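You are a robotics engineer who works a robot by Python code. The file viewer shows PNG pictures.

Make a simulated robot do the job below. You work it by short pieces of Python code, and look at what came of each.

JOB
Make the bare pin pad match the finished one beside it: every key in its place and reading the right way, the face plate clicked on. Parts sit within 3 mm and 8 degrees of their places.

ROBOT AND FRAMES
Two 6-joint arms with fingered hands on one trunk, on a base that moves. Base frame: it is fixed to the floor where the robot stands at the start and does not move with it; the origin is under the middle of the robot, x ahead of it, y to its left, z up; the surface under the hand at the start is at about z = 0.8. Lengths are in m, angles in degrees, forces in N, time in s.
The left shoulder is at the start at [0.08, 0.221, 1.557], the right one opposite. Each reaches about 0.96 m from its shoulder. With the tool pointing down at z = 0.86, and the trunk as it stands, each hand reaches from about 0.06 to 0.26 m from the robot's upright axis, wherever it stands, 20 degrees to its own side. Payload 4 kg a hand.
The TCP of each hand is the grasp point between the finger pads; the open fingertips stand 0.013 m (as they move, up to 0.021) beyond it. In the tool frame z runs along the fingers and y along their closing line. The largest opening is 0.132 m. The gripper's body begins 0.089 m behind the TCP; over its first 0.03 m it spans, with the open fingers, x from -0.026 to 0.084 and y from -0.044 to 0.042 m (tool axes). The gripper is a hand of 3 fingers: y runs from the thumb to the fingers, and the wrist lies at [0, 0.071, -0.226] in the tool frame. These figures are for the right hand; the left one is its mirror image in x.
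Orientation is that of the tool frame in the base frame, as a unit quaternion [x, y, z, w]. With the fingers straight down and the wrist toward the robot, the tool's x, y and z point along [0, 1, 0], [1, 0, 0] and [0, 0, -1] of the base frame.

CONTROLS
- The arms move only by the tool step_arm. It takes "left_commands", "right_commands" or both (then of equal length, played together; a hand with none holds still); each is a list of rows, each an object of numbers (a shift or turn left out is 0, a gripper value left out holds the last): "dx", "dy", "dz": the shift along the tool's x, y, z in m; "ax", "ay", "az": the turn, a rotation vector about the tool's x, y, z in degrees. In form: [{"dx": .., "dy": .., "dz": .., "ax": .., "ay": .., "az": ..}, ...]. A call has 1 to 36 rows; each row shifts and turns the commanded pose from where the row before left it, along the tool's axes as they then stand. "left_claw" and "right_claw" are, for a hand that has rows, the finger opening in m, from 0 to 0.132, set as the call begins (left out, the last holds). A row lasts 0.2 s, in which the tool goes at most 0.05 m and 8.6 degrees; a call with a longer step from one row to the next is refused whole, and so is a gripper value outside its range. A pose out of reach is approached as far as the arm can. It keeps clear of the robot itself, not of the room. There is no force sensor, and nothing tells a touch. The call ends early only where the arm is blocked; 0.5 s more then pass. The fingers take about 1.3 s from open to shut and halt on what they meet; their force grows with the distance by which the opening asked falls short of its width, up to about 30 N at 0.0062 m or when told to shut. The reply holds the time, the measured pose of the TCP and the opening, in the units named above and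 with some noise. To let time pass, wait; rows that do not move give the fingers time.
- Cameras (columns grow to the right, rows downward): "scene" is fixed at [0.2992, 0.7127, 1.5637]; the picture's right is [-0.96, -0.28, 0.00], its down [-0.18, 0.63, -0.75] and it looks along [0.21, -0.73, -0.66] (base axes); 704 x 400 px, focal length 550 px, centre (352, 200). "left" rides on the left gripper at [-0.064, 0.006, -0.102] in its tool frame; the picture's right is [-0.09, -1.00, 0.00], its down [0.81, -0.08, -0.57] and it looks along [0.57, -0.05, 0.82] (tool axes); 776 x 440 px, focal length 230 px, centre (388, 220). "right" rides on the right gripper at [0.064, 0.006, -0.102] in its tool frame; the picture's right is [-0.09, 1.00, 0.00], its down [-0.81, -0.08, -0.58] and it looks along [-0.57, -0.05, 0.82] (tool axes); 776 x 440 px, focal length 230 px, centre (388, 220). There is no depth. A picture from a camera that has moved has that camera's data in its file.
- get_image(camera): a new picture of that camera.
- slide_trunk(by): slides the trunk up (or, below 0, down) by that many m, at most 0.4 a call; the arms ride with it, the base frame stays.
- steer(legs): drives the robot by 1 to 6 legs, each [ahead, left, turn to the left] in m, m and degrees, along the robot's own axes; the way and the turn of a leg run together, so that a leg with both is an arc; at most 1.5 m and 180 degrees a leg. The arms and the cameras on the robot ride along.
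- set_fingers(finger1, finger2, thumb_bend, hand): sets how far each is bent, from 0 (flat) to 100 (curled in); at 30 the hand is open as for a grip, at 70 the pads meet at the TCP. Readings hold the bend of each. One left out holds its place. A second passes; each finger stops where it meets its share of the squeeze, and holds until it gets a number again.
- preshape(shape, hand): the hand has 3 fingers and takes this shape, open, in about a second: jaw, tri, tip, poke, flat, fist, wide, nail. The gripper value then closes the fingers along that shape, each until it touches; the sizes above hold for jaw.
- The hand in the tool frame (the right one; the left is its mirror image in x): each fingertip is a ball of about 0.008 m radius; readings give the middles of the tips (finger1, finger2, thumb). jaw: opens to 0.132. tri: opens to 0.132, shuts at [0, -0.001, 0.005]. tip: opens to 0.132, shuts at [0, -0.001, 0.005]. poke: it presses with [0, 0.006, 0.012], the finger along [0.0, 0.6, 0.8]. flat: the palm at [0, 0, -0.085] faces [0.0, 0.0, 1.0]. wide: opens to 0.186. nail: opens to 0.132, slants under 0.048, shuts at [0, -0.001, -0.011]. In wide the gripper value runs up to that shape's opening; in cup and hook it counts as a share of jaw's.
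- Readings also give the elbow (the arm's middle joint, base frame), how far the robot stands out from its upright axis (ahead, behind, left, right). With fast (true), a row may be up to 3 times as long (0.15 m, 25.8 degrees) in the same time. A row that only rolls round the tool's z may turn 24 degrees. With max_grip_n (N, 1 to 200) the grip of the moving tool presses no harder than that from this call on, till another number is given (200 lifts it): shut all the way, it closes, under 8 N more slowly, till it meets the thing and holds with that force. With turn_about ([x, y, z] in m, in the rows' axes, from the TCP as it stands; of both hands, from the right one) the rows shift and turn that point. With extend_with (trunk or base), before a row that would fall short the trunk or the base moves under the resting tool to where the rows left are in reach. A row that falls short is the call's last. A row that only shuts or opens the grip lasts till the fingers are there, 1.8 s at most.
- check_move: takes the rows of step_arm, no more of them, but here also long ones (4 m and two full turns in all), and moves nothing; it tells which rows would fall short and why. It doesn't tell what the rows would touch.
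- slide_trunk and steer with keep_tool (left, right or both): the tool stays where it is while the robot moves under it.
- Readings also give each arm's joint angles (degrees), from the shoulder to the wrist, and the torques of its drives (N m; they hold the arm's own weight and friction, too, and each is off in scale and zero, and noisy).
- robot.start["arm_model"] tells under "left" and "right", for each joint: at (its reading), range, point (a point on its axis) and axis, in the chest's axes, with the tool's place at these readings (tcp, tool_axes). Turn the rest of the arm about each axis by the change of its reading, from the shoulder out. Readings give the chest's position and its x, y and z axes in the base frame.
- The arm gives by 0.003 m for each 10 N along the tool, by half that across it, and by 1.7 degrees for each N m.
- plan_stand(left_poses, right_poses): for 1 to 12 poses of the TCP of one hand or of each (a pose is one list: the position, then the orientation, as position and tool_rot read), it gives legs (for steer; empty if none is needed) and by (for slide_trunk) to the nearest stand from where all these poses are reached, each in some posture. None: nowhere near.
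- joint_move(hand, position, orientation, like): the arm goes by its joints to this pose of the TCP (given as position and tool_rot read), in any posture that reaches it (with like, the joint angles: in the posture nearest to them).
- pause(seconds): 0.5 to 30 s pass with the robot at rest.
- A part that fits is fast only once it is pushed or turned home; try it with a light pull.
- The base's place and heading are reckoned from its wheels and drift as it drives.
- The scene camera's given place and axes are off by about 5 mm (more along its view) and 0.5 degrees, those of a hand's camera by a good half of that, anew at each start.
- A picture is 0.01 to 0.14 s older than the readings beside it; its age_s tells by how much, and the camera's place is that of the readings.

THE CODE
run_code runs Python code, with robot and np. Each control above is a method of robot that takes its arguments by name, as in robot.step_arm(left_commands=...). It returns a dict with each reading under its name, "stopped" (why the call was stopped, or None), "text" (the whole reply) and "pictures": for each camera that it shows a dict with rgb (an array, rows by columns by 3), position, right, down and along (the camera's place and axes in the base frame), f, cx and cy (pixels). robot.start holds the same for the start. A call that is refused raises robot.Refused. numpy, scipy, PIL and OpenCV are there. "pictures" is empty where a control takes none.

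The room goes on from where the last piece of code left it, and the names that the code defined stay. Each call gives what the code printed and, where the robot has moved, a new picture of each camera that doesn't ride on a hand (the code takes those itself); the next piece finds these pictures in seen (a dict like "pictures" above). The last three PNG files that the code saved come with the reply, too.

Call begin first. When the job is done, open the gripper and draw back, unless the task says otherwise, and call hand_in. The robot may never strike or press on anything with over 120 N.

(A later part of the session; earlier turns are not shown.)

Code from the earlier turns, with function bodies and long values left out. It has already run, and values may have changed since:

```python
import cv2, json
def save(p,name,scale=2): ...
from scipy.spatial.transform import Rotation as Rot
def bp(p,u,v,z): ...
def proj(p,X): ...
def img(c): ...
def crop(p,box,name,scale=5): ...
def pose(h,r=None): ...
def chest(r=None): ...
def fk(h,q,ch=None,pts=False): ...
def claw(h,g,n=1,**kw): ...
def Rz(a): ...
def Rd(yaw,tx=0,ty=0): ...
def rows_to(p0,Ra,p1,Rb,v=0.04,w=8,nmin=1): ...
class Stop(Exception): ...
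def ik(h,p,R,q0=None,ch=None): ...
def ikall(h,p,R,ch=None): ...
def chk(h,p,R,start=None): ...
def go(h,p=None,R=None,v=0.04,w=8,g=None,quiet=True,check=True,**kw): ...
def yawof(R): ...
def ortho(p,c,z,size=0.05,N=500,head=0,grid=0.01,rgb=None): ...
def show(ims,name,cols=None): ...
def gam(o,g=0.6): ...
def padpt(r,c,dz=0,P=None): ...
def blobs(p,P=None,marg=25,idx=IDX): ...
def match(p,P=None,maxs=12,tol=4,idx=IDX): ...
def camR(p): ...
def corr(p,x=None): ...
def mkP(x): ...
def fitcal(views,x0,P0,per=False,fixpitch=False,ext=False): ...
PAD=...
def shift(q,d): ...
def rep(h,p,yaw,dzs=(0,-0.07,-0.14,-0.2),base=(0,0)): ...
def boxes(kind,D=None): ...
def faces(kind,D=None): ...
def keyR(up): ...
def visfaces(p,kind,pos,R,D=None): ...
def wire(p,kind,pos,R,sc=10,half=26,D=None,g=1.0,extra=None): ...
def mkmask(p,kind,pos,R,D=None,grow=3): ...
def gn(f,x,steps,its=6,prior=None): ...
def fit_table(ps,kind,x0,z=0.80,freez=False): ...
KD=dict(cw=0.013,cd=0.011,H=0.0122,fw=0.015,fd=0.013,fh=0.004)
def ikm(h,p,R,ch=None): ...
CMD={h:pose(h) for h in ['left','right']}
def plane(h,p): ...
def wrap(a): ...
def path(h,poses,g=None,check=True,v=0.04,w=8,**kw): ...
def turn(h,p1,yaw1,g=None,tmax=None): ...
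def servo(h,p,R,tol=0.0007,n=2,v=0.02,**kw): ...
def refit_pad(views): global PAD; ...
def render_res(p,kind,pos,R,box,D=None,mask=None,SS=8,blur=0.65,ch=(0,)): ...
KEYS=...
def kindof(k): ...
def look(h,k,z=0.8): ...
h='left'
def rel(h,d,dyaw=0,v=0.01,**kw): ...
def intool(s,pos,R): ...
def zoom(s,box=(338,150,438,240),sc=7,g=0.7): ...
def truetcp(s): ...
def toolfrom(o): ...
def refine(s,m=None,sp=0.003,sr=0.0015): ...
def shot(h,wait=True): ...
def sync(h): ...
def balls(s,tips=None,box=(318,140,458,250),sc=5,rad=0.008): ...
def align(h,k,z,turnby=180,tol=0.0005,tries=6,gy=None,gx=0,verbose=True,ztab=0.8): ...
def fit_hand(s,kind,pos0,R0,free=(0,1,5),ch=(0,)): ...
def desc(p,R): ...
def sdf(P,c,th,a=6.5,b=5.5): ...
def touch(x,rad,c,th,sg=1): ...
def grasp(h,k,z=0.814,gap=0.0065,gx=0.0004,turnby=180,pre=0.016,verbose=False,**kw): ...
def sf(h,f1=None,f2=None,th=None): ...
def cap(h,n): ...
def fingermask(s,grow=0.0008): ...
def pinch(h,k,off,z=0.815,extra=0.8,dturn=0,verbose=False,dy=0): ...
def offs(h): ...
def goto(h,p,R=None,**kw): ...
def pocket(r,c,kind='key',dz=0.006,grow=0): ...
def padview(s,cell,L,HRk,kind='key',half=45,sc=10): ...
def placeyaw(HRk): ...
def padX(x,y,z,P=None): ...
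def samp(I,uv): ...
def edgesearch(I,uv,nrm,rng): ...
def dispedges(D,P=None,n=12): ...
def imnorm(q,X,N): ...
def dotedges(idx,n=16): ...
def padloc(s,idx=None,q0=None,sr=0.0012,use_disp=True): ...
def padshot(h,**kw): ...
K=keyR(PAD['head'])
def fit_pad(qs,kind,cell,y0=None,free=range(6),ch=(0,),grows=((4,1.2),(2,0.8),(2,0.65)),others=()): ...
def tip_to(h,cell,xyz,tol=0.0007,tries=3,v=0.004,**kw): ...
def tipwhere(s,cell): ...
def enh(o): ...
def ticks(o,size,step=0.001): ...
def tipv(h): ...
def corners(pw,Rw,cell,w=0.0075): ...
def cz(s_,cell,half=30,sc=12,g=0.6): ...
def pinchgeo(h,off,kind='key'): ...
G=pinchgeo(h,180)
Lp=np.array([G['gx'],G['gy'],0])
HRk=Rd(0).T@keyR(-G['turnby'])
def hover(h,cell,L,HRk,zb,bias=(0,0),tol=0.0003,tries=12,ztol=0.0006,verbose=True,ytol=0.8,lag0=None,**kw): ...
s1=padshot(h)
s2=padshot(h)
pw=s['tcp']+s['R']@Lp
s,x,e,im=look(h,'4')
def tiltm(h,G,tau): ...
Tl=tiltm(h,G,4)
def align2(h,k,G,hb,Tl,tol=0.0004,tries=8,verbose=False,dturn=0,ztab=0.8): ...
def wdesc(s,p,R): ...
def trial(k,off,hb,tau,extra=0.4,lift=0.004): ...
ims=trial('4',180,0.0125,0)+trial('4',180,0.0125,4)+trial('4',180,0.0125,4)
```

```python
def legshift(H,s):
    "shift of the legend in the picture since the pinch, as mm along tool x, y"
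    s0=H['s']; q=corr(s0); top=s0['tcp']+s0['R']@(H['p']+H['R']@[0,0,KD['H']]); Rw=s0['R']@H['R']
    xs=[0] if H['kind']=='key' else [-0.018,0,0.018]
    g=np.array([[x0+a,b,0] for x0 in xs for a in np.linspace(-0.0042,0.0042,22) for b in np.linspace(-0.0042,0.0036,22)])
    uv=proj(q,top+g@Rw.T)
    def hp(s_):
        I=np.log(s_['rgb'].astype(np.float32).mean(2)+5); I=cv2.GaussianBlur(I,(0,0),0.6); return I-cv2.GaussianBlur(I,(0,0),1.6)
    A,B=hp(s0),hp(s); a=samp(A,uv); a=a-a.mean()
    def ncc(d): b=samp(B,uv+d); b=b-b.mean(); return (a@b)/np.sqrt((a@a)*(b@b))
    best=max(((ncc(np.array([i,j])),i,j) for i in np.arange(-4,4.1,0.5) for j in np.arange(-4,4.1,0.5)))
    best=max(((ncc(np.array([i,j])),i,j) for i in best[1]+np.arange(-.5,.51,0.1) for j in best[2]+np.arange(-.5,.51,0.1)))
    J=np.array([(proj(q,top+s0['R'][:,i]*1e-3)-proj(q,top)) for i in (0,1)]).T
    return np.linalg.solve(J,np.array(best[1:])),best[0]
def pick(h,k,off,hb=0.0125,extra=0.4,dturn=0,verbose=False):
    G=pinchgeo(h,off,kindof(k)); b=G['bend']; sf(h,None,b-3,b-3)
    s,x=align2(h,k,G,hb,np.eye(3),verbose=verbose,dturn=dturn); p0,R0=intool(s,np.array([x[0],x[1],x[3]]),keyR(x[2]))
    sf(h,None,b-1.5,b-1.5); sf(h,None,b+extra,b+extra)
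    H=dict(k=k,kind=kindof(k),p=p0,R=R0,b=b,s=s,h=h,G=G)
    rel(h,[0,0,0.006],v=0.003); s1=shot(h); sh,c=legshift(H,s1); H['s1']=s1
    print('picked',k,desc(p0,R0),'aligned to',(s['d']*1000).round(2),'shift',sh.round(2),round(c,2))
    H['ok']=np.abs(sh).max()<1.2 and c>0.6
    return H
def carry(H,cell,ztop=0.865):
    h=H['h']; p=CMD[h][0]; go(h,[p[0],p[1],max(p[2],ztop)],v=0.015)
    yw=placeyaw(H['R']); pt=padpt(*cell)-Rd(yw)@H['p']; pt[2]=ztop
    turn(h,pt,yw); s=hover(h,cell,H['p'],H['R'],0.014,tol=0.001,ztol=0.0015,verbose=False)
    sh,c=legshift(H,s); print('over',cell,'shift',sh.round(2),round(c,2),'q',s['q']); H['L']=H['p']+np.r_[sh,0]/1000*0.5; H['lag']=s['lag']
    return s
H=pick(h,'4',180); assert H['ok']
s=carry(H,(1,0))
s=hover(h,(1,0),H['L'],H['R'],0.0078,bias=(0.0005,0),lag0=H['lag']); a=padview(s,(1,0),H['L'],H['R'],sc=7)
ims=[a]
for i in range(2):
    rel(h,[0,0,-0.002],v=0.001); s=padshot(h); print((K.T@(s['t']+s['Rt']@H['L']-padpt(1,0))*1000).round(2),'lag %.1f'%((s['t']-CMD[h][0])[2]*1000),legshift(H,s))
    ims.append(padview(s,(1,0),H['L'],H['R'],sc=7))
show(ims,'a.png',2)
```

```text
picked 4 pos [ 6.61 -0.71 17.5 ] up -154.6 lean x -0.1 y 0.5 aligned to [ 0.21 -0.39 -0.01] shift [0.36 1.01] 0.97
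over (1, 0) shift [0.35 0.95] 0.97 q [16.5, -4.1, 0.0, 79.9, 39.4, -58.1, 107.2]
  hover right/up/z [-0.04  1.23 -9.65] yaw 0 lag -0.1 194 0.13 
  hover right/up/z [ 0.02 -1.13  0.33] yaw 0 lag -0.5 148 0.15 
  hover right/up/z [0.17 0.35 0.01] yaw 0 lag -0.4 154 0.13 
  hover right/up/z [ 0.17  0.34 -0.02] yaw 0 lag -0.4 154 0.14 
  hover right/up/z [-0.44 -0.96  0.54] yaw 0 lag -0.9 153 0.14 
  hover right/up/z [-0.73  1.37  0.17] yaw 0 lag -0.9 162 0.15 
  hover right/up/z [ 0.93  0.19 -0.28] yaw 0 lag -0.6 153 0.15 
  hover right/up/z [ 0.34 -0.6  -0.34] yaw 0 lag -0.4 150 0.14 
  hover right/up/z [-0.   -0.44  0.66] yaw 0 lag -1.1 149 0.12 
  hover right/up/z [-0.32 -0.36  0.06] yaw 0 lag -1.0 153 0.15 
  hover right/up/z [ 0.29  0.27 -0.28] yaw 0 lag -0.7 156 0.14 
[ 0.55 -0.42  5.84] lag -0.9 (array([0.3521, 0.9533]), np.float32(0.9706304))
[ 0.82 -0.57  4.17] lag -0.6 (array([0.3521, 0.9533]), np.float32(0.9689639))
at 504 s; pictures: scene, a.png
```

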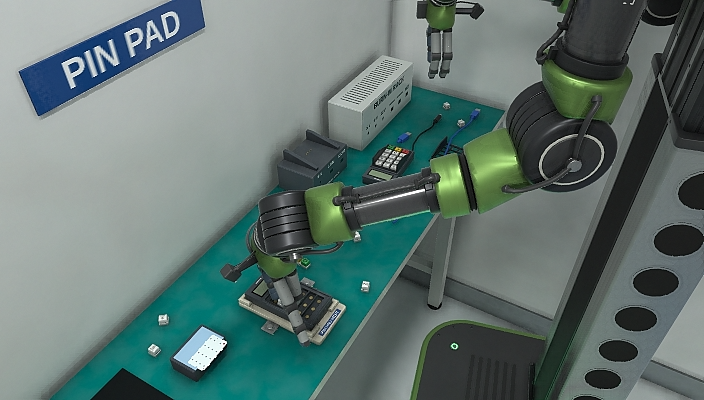

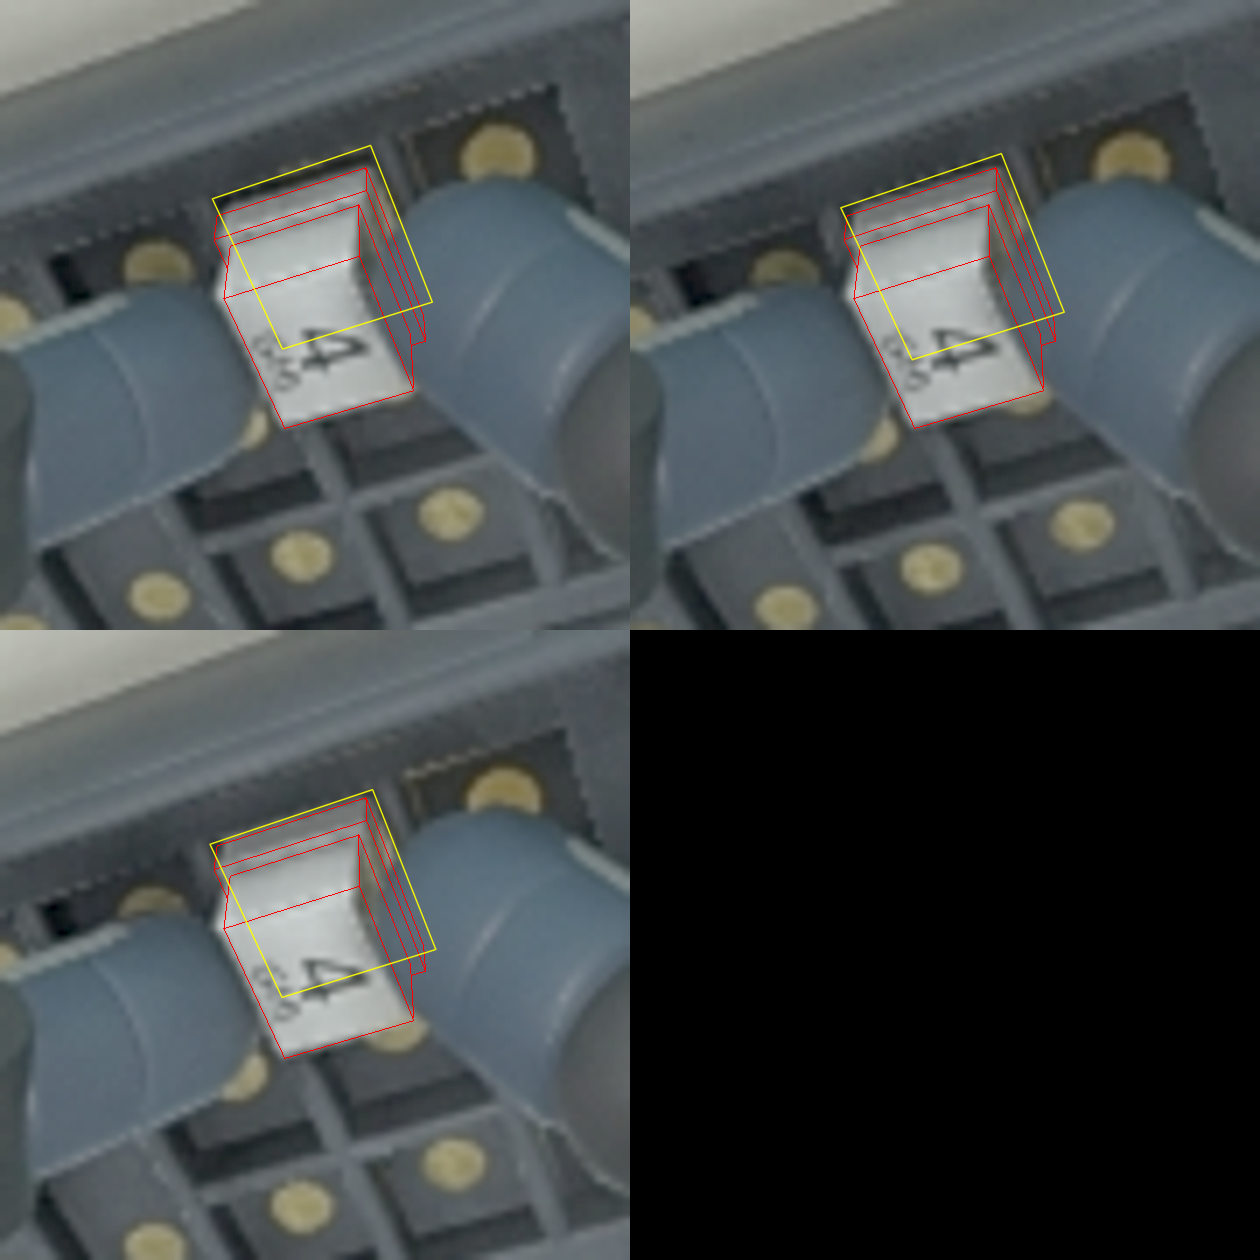

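```python
def release(H,cell):
    h=H['h']; sf(h,None,H['b']-1.5,H['b']-1.5); s1=padshot(h)
    rel(h,[0,0,0.018],v=0.006); s2=padshot(h)
    back=s2['Rt']@np.array([0.03*(1 if h=='left' else -1),0,0]); rel(h,[back[0],back[1],0],v=0.015); s3=padshot(h)
    z,e,w=fit_pad([s2['o'],s3['o']],H['kind'],cell,free=(0,1,2,5),ch=(0,) if H['k']!='c' else (0,1,2)); print('seated? right/up/z',(z[:3]*1000).round(2),'turn',z[3:].round(1),round(e,1))
    half,sc=(30,10) if H['kind']=='key' else (60,5)
    return [wire(x_['o'],H['kind'],padpt(*cell),keyR(PAD['head']),half=half,sc=sc,g=0.6) for x_ in (s1,s2,s3)],(s1,s2,s3)
ims,ss=release(H,(1,0)); show(ims,'a.png')
```

```text
left at [0.5747 0.1861 0.8603] err mm [ 1.5 -3.6 -1.2] deg [-0.1   0.21 -0.21] q [16.4, -4.3, 0.0, 80.7, 39.1, -58.5, 107.8] gap 0.1056
seated? right/up/z [-0.09  0.02  1.  ] turn [ 0.   0.  -0.3] 6.7
at 509 s; pictures: scene, a.png
```

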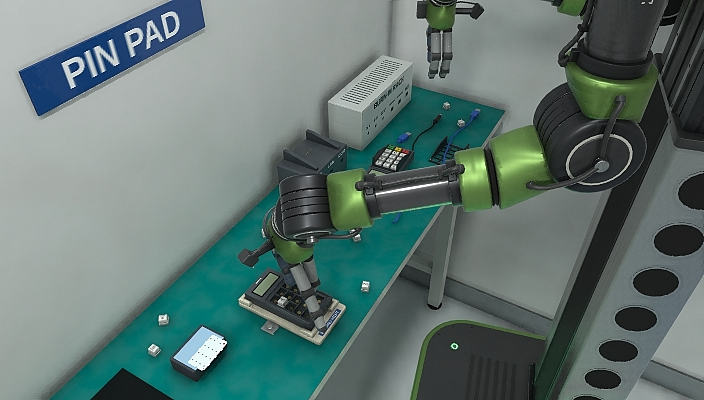

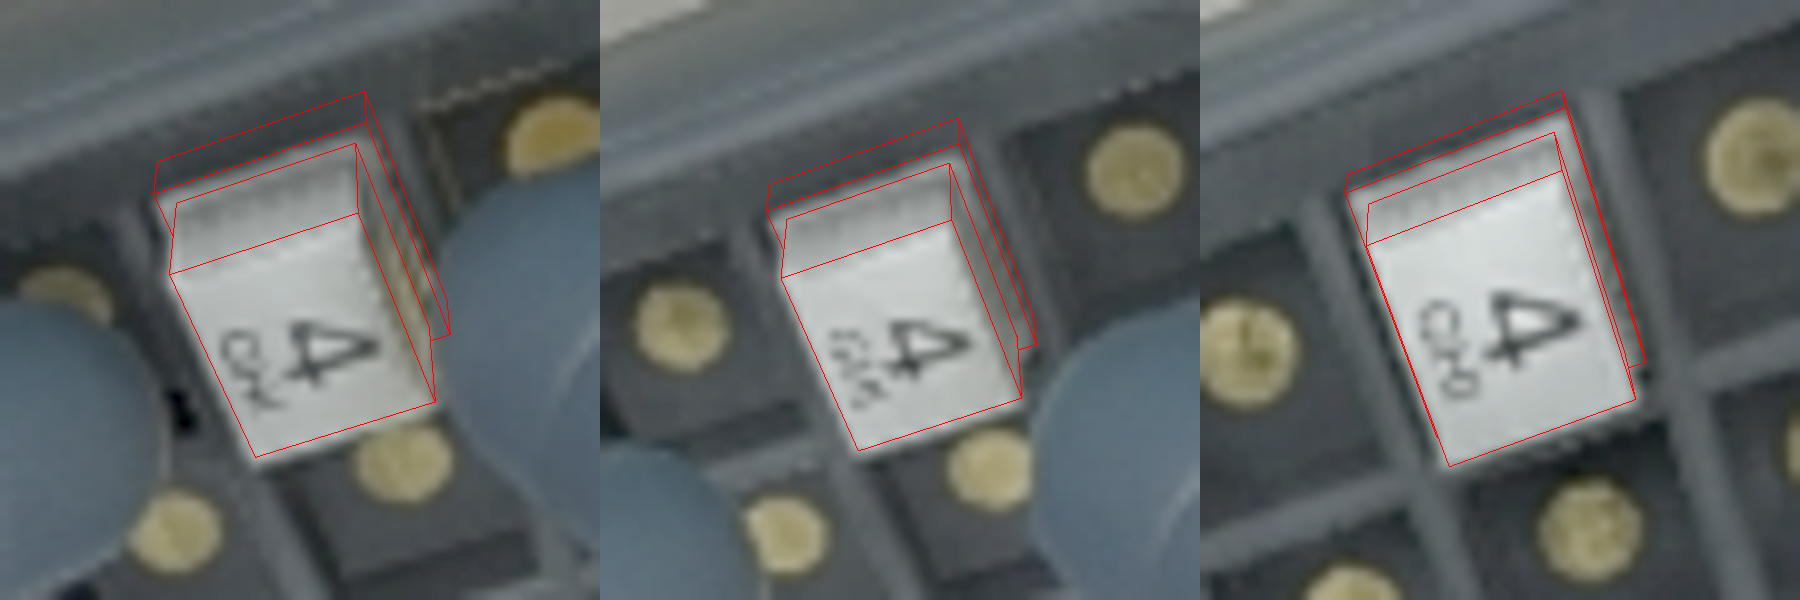

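```python
FILLED={(1,0)}
def approach(h,k,off,z=0.85,ztravel=0.875,dturn=0):
    G=pinchgeo(h,off,kindof(k)); x=KEYS[k]; yw=x[2]+G['turnby']+dturn; pt=np.r_[x[:2],0]-Rd(yw)@[G['gx'],G['gy'],0]; pt[2]=ztravel
    p=CMD[h][0]
    if p[2]<ztravel-0.001: go(h,[p[0],p[1],ztravel],v=0.02)
    turn(h,pt,yw); pt[2]=z; go(h,pt,v=0.02)
    s,x,e,im=look(h,k); print('found',k,x.round(4),round(e,1),s['q'])
    if not(2.5<e<14) or np.linalg.norm(x[:2]-KEYS[k][:2])>0.008: save(s,'a.png'); show([im],'b.png'); raise Stop('not found')
    KEYS[k]=list(x[:3]); return s,im
s,im=approach(h,'7',-90); save(s,'a.png'); show([im],'b.png')
```

```text
found 7 [   0.5686   -0.0561 -136.1825    0.8   ] 5.1 [-19.5, 2.4, 0.0, 71.7, 39.1, -52.8, 111.0]
at 513 s; pictures: scene, a.png, b.png
```

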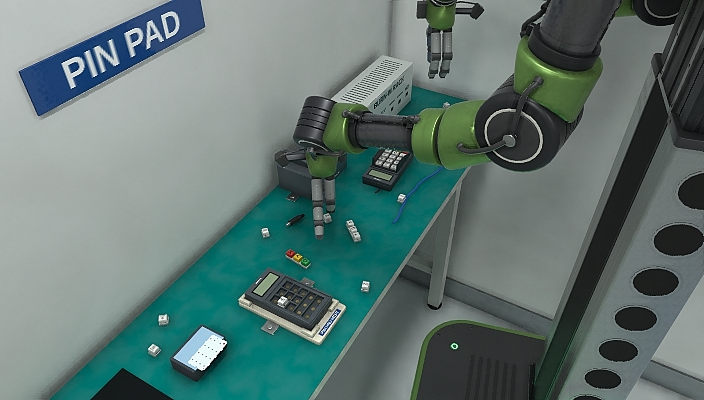

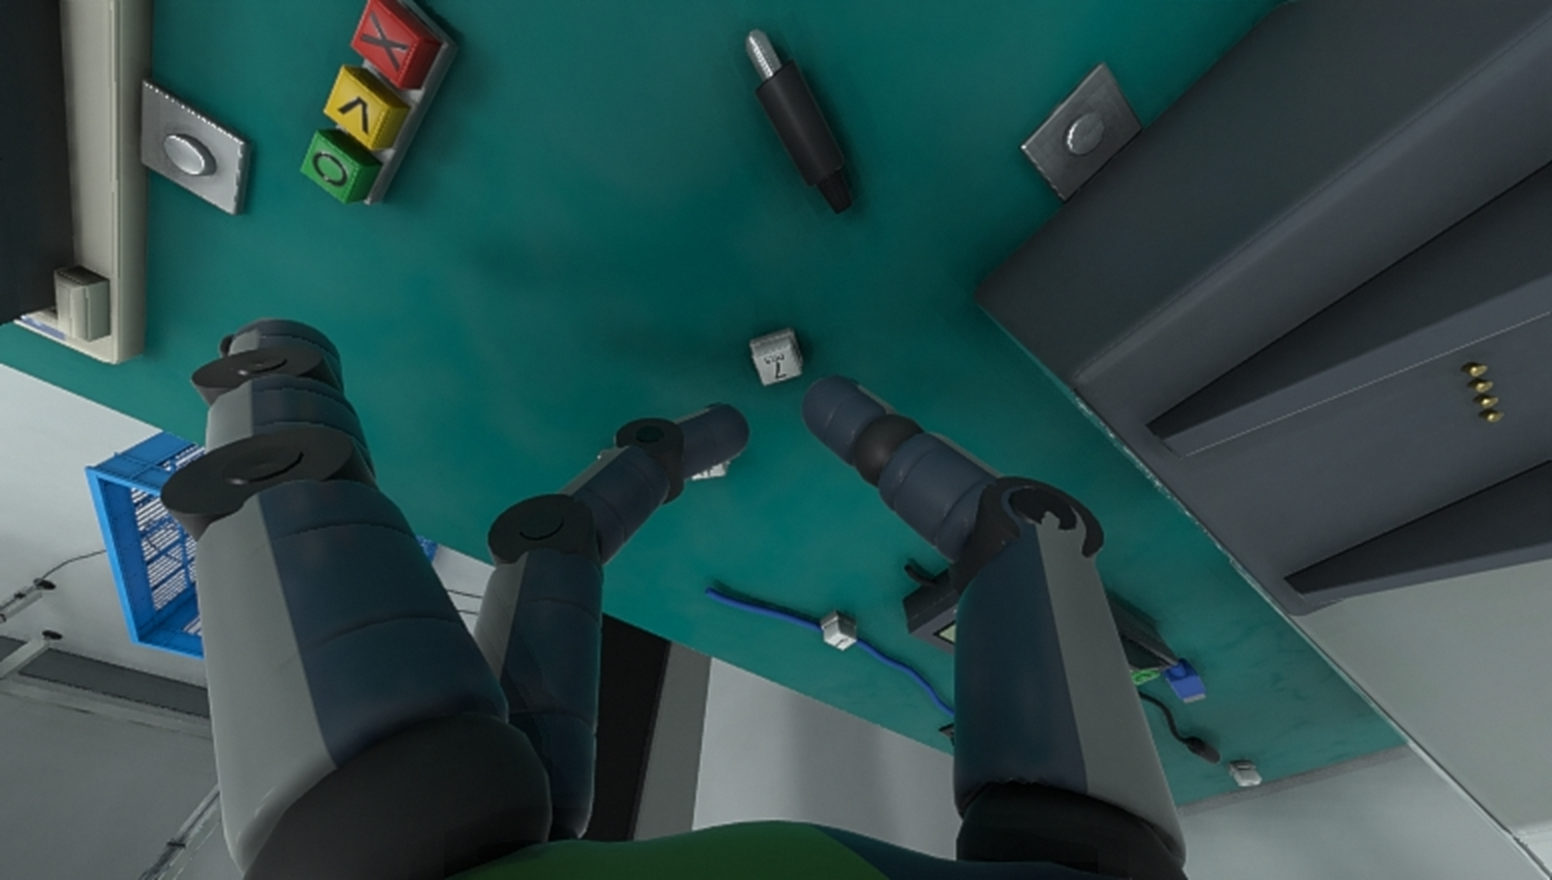

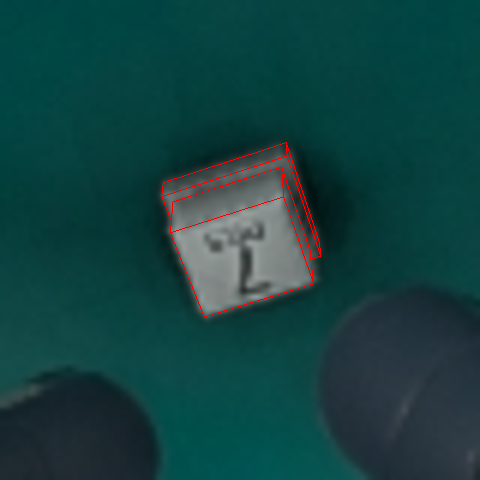

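```python
H=pick(h,'7',-90,hb=0.0133); assert H['ok']
s=carry(H,(2,0),ztop=0.87)
s=hover(h,(2,0),H['L'],H['R'],0.0075,bias=(0.0005,0),lag0=H['lag'])
print(legshift(H,s))
show([zoom(H['s'],(355,175,425,235),9),zoom(H['s1'],(355,175,425,235),9),padview(s,(2,0),H['L'],H['R'],sc=7),zoom(s,(345,165,435,255),7)],'a.png',2)
```

```text
picked 7 pos [ 6.14 -0.3  18.46] up 113.7 lean x 0.0 y -0.5 aligned to [ 0.35 -0.12 -0.16] shift [0.1  1.04] 0.99
left at [0.552  0.1913 0.868 ] err mm [ 3.3 -1.7 -2. ] deg [-0.36  0.   -0.13] q [-0.5, -8.6, 0.0, 86.6, -36.8, -57.0, -113.0] gap 0.1042
left at [0.5493 0.19   0.8547] err mm [ 0.6 -3.  -0.1] deg [-0.36  0.   -0.13] q [-0.4, -8.1, 0.0, 83.5, -37.9, -54.9, -111.1] gap 0.1042
over (2, 0) shift [-2.27 -0.51] 0.3 q [-0.5, -7.7, 0.0, 83.1, -37.9, -55.0, -111.0]
  hover right/up/z [ 1.52  0.07 -6.37] yaw 0 lag -1.2 248 0.17 
  hover right/up/z [ 0.53  0.92 -0.26] yaw 0 lag -1.0 247 0.15 
  hover right/up/z [0.66 0.17 0.31] yaw 0 lag -1.3 250 0.17 
  hover right/up/z [-0.55 -0.21 -0.23] yaw 0 lag -1.0 253 0.17 
  hover right/up/z [-0.53 -0.21 -0.25] yaw 0 lag -0.8 253 0.17 
  hover right/up/z [-0.55 -0.16 -0.25] yaw 0 lag -0.7 252 0.19 
  hover right/up/z [ 0.25  0.77 -0.29] yaw 0 lag -0.4 248 0.15 
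  hover right/up/z [-0.23 -0.32 -0.08] yaw 0 lag -0.4 253 0.17 
  hover right/up/z [ 0.14  0.3  -0.34] yaw 0 lag -0.1 252 0.18 
(array([ 0.5477, -2.5255]), np.float32(0.274074))
at 546 s; pictures: scene, a.png
```

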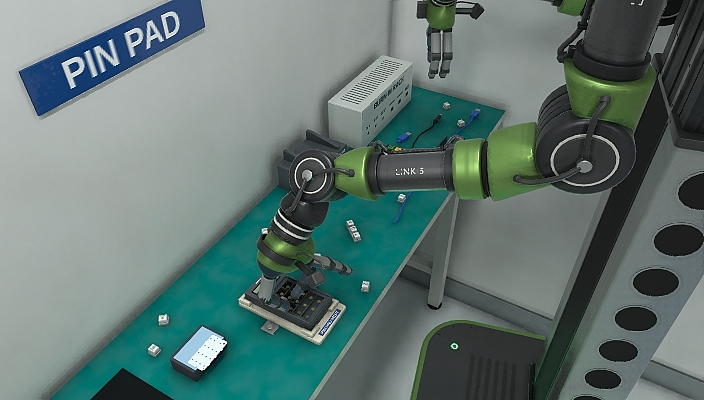

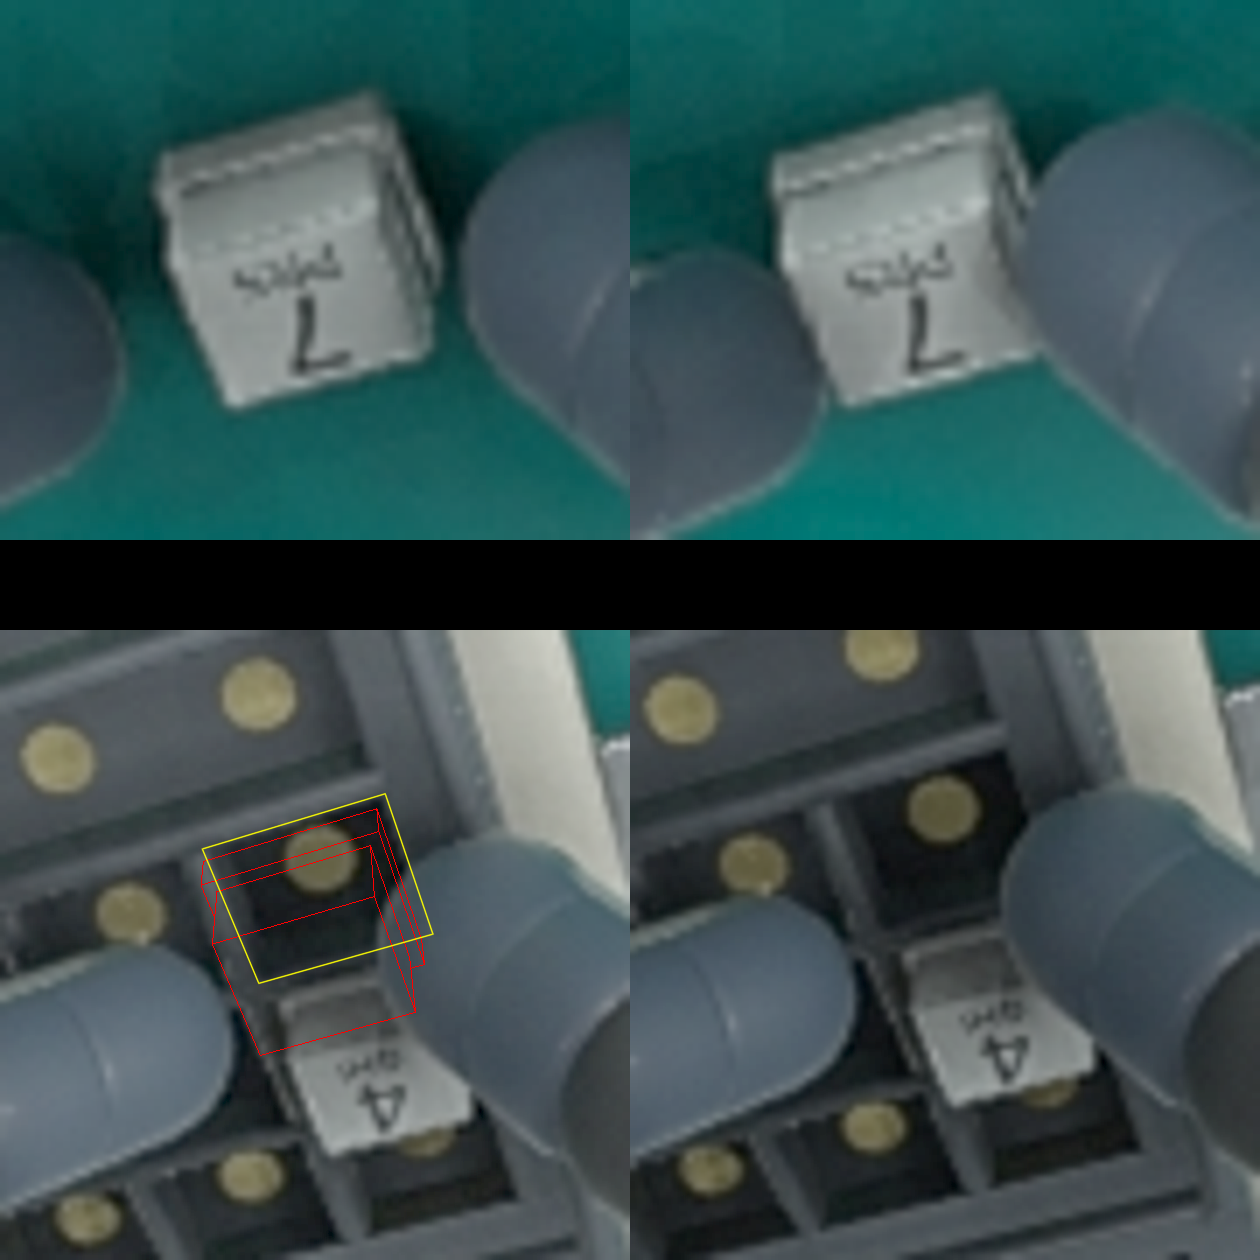

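```python
rel(h,[0,0,0.04],v=0.01); go(h,[0.55,0.12,0.93]); s=shot(h); save(s,'a.png'); 
go(h,[0.50,0.30,0.95]); S3=img('scene'); crop(S3,(220,170,420,350),'b.png',6)
```

```text
left at [0.4982 0.3017 0.9466] err mm [-1.8  1.7 -3.4] deg [-0.58  0.08 -0.13] q [23.2, -15.6, 0.0, 106.0, -21.2, -56.2, -144.9] gap 0.1041
at 551 s; pictures: scene, a.png, b.png
```

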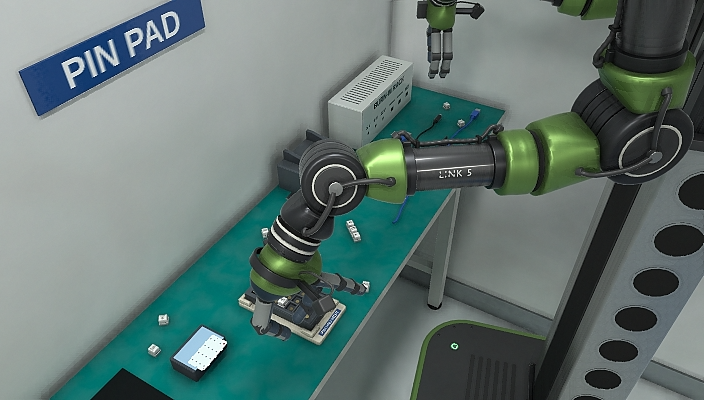

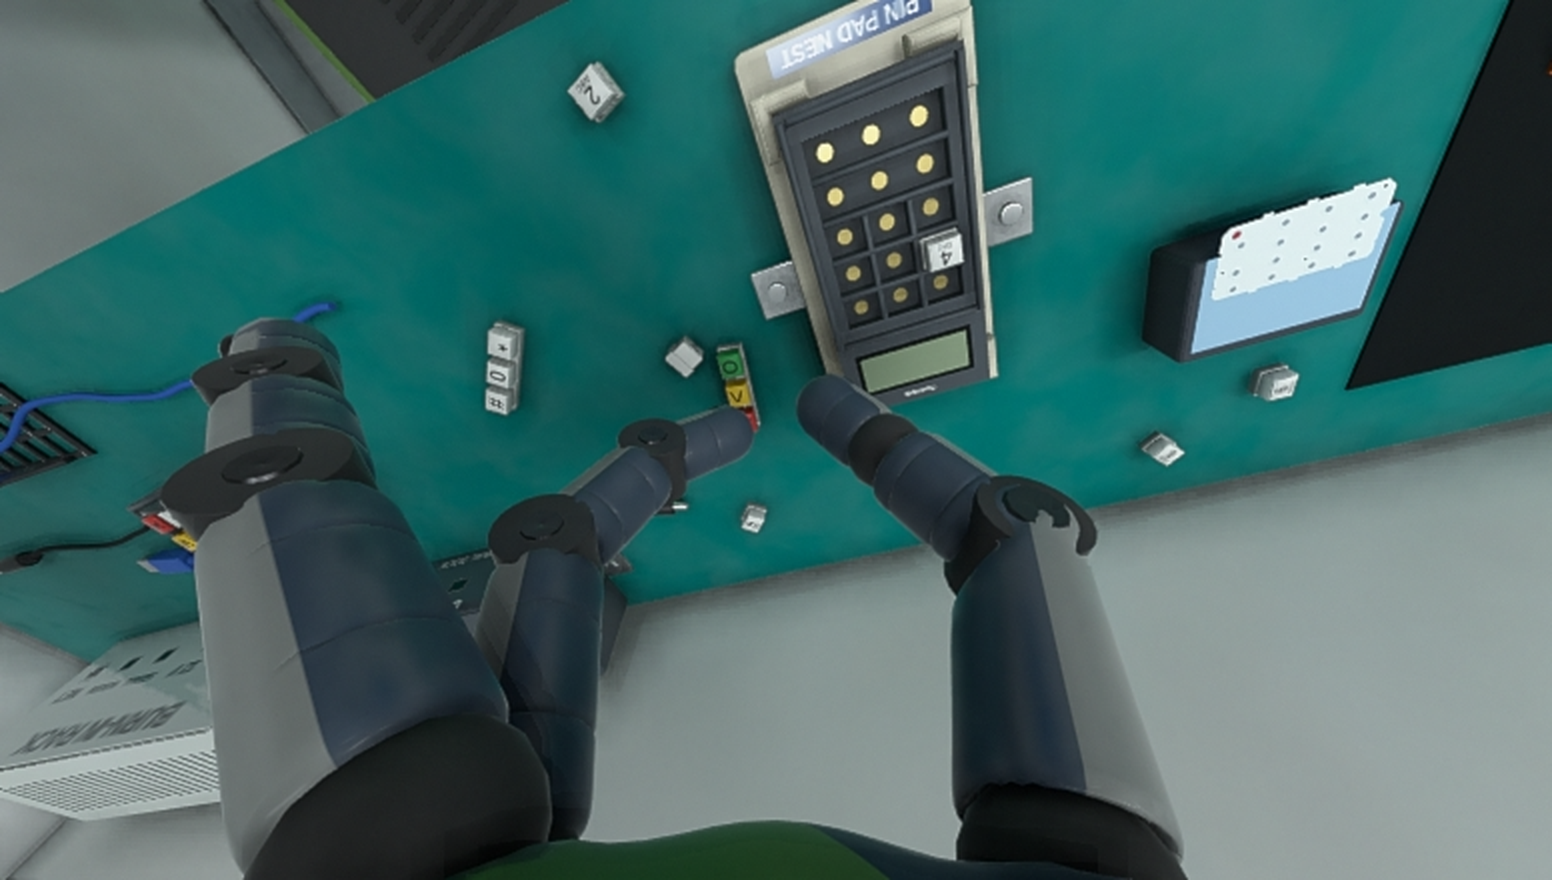

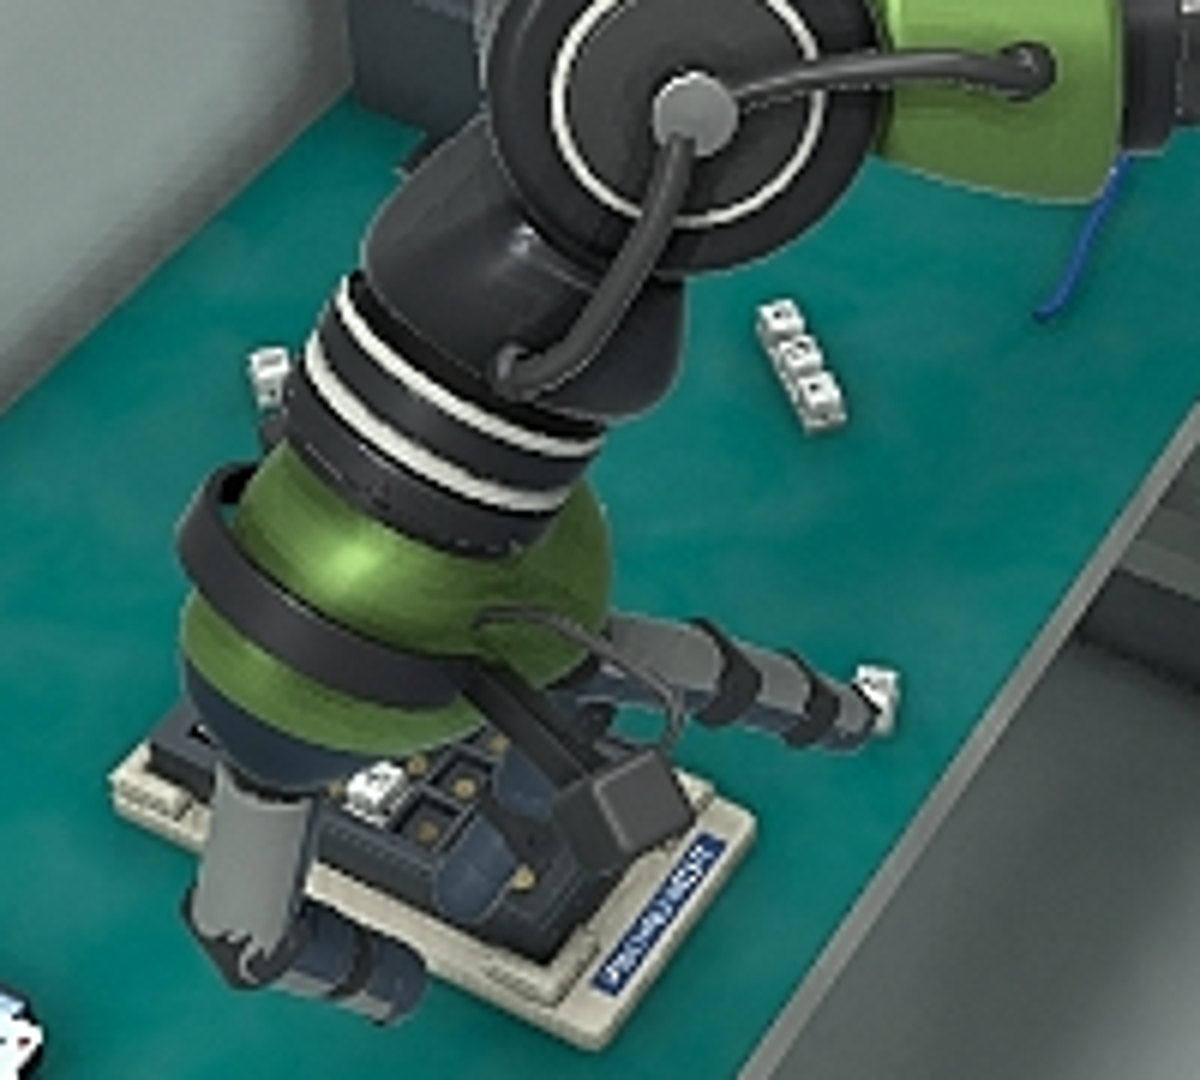

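```python
p7=bp(corr(s),685/2,357/2,0.810); print(p7)
sf(h,0,60,60)
go(h,[0.55,0.10,0.92]); go(h,[p7[0]+0.015,p7[1]-0.01,0.85],v=0.02); v1=shot(h)
turn(h,[p7[0]-0.0,p7[1]-0.02,0.855],-70); v2=shot(h)
def cz2(s_,p,half=28,sc=12,g=0.7):
    c=proj(corr(s_),p).astype(int); return zoom(s_,tuple(np.r_[c-half,c+half]),sc,g)
show([cz2(v1,p7),cz2(v2,p7),ortho(corr(v1),p7,0.812,0.04,672),ortho(corr(v2),p7,0.812,0.04,672)],'a.png',2)
```

```text
[0.5556 0.0548 0.81  ]
at 559 s; pictures: scene, a.png
```

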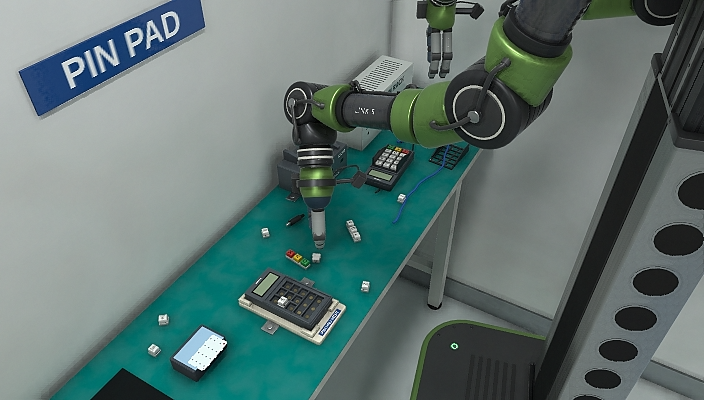

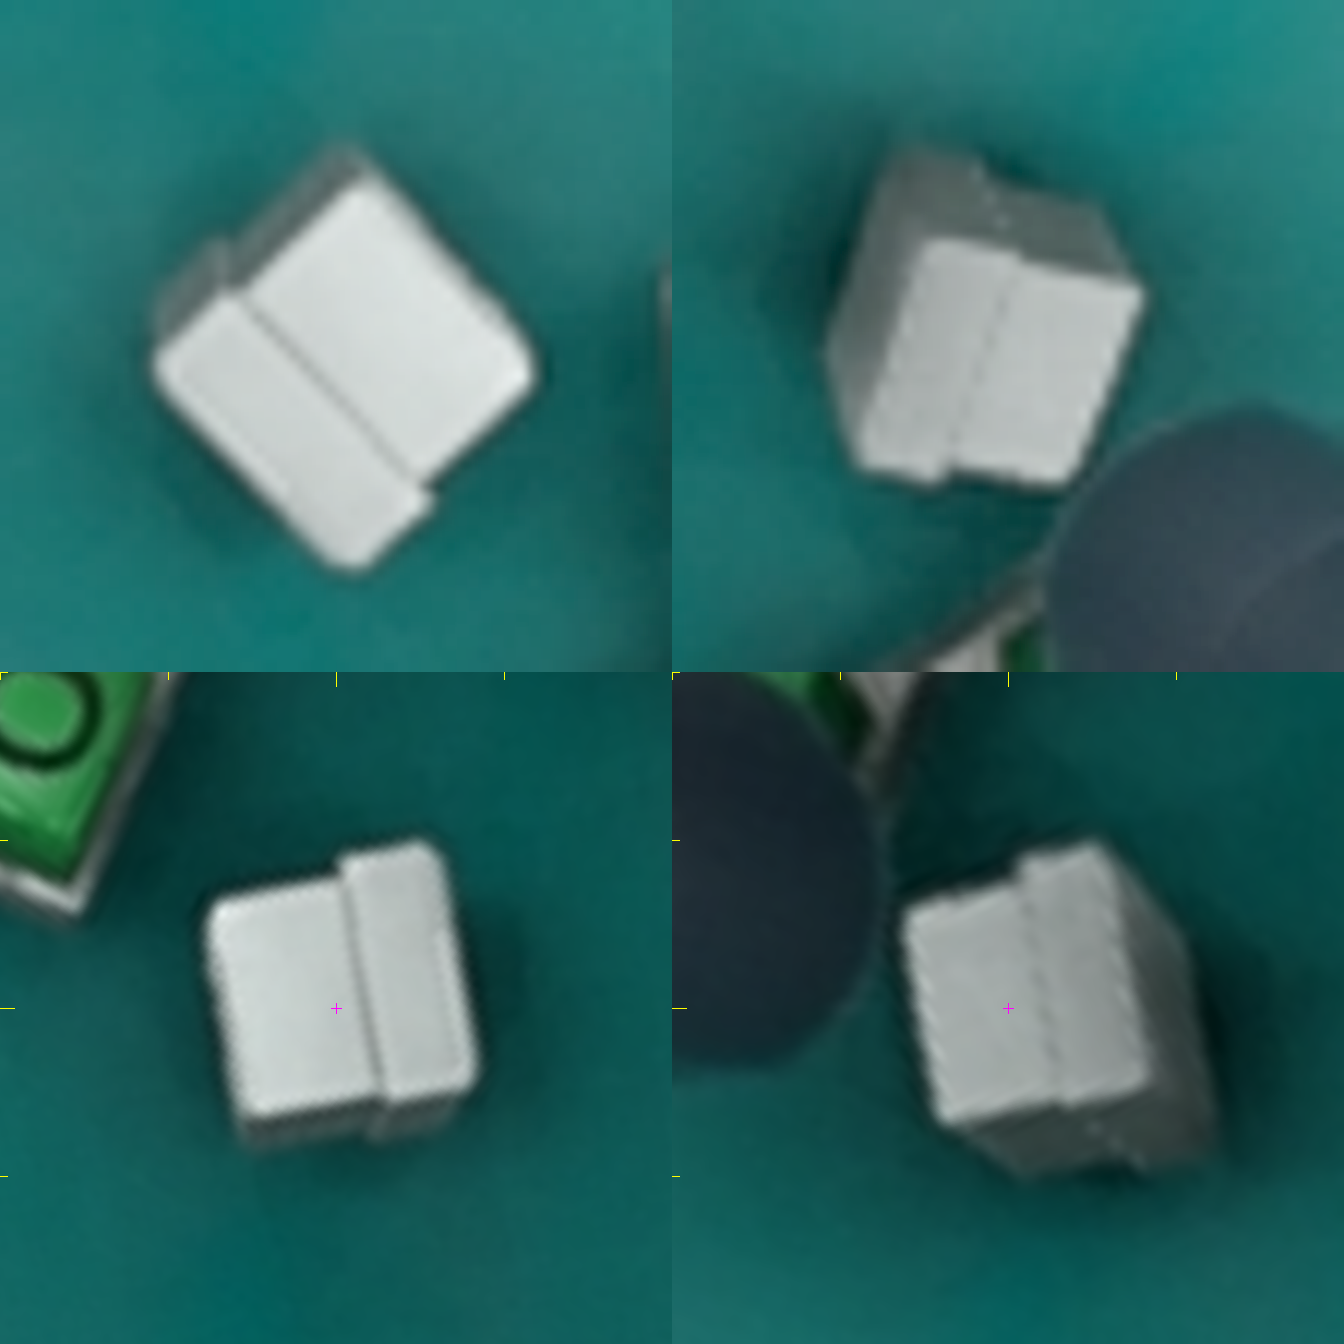

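```python
KD=dict(cw=0.013,cd=0.011,H=0.013,fw=0.0149,fd=0.0128,fh=0.005); ZT=0.7993
def faces(kind,D=None):
    F=[]
    for bi,((x,y),a,b,z0,z1) in enumerate(boxes(kind,D)):
        c=np.array([[x-a,y-b],[x+a,y-b],[x+a,y+b],[x-a,y+b]])
        for i in range(4):
            p,q=c[i],c[(i+1)%4]; F.append((bi,i,np.array([[*p,z0],[*q,z0],[*q,z1],[*p,z1]])))
        F.append((bi,4,np.c_[c,[z1]*4]))
    return F
def lying(y):
    "x, y of the flange's bottom middle, heading of the cap, droop"
    ez=Rz(y[2])@[1,0,0.]; ey=np.array([0,0,1.]); R=np.c_[np.cross(ey,ez),ey,ez]@Rot.from_euler('x',y[3],degrees=True).as_matrix()
    return np.array([y[0],y[1],ZT+0.0064]),R
def fit_lying(qs,y):
    for grow,blur in [(5,1.3),(3,0.7)]:
        M=[mkmask(q,'key',*lying(y),grow=grow) for q in qs]
        y,e=gn(lambda y:np.concatenate([render_res(q,'key',*lying(y),b_,mask=m,blur=blur) for q,(b_,m) in zip(qs,M)]),y,[2e-4,2e-4,1,1],8)
    return y,e
y7,e=fit_lying([corr(v1)],[0.558,0.0478,99,3]); print(y7,e, fit_lying([corr(v2)],y7))
show([wire(corr(v_),'key',*lying(y7),half=28,sc=10,g=0.7) for v_ in (v1,v2)],'a.png')
G=pinchgeo(h,90); Pp=np.array([G['gx'],G['gy'],0.0062])
def rollpose(pt,line,tau):
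    "pinch point at pt, pinch line along heading line, hand leaning by tau toward heading line+90"
    R=Rot.from_rotvec(-np.radians(tau)*(Rz(line)@[1,0,0.])).as_matrix()@Rd(line+G['turnby']-90); return np.array(pt)-R@Pp,R
pb,Rl=lying(y7); pp=pb+Rl[:,2]*0.0095; pp[2]=0.8093
for pt,line,tau in [(pp,y7[2]+90,-15),(pp+[0,0,0.05],y7[2]+90,-15),([0.56,0.15,0.88],160,0),([0.573,0.31,0.86],140,25),([0.573,0.31,0.815],140,50),([0.573,0.31,0.815],120,50)]:
    p,R=rollpose(pt,line,tau); q,e,m=ik(h,p,R,[0,0,0,80,30,-50,130]); print(line,tau,q.round(0),round(e,4),round(m),'finger1',(p+R@[-0.012,0.104,-0.012]).round(3),'thumb knuckle',(p+R@[0,-0.045,-0.026]).round(3),'body',(p+R@[0,0,-0.12]).round(3),(R.T@[0,0,1]).round(2))
```

```text
[  0.5585   0.0473 100.4036   2.2346] 6.937848272361768 (array([  0.5579,   0.0477, 102.0617,  -3.3782]), np.float64(9.457393996314101))
190.40355135768206 -15 [ -0.  -7.   0.  72.  45. -28. 139.] 0.0 33 finger1 [0.459 0.101 0.812] thumb knuckle [0.6   0.061 0.843] body [0.552 0.095 0.93 ] [ 0.24 -0.1  -0.97]
190.40355135768206 -15 [ -0. -11.   0.  85.  35. -35. 150.] 0.0 22 finger1 [0.459 0.101 0.862] thumb knuckle [0.6   0.061 0.893] body [0.552 0.095 0.98 ] [ 0.24 -0.1  -0.97]
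160 0 [ 11.  -7.   0.  88.  37. -61. 112.] 0.0 54 finger1 [0.497 0.235 0.898] thumb knuckle [0.597 0.124 0.912] body [0.564 0.155 1.006] [ 0.  0. -1.]
140 25 [ 29.  -5.   0.  81.  36. -61.  65.] 0.0 54 finger1 [0.535 0.401 0.901] thumb knuckle [0.591 0.263 0.884] body [0.544 0.272 0.977] [-0.39  0.17 -0.91]
140 50 [ 22.  -9.   0.  67.  54. -24.  34.] 0.0 57 finger1 [0.521 0.385 0.871] thumb knuckle [0.586 0.257 0.827] body [0.515 0.237 0.901] [-0.7   0.31 -0.64]
120 50 [ 35.  -8.   0.  65.  58. -47.   7.] 0.0 58 finger1 [0.549 0.398 0.871] thumb knuckle [0.567 0.256 0.827] body [0.494 0.262 0.901] [-0.7   0.31 -0.64]
at 559 s; pictures: a.png
```

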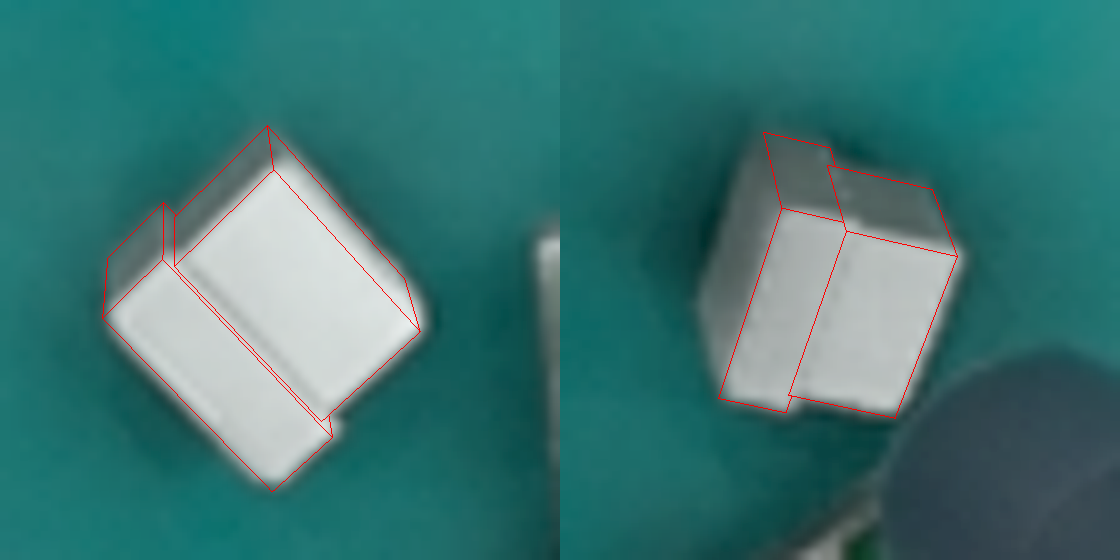

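```python
def look(h,k,z=None):
    s=shot(h); q=corr(s); q['ch']=(0,1,2) if k=='c' else (0,); x,e=fit_table([q],kindof(k),KEYS[k],z=ZT)
    im=wire(q,kindof(k),np.array([x[0],x[1],x[3]]),keyR(x[2]),half=40 if kindof(k)=='key' else 80,sc=6 if kindof(k)=='key' else 3)
    return s,x,e,im
def pick(h,k,off,hb=0.012,extra=0.4,dturn=0,verbose=False):
    G=pinchgeo(h,off,kindof(k)); b=G['bend']; sf(h,None,b-3,b-3)
    s,x=align2(h,k,G,hb,np.eye(3),verbose=verbose,dturn=dturn); p0,R0=intool(s,np.array([x[0],x[1],x[3]]),keyR(x[2]))
    sf(h,None,b-1.5,b-1.5); sf(h,None,b+extra,b+extra)
    H=dict(k=k,kind=kindof(k),p=p0,R=R0,b=b,s=s,h=h,G=G)
    rel(h,[0,0,0.006],v=0.003); s1=shot(h); sh,c=legshift(H,s1); H['s1']=s1
    print('picked',k,desc(p0,R0),'aligned to',(s['d']*1000).round(2),'shift',sh.round(2),round(c,2))
    H['ok']=np.abs(sh).max()<1.4 and c>0.6
    return H
def held(H,lim=1.6):
    s=shot(H['h']); sh,c=legshift(H,s); print('  held',sh.round(2),round(c,2))
    if np.abs(sh).max()>lim or c<0.6: show([zoom(H['s'],(328,150,448,260),5),zoom(s,(328,150,448,260),5)],'a.png'); raise Stop('grip changed')
    return s
sf(h,0,64,64)
KEYS['c']=[0.588,0.0655,-111.4]
s,im=approach(h,'c',0,z=0.845,ztravel=0.86); save(s,'a.png')
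H=pick(h,'c',0,hb=0.011,extra=0.6); show([im,zoom(H['s'],(328,140,448,260),4),zoom(H['s1'],(328,140,448,260),4)],'b.png')
```

```text
found c [   0.5887    0.0658 -112.9199    0.7993] 6.3 [-19.5, -0.5, 0.0, 74.2, -40.9, -60.0, -100.5]
picked c pos [ 6.07 -0.2  16.85] up 25.2 lean x 0.2 y 0.1 aligned to [-0.23  0.25 -0.15] shift [0.6  0.87] 0.94
at 572 s; pictures: scene, a.png, b.png
```

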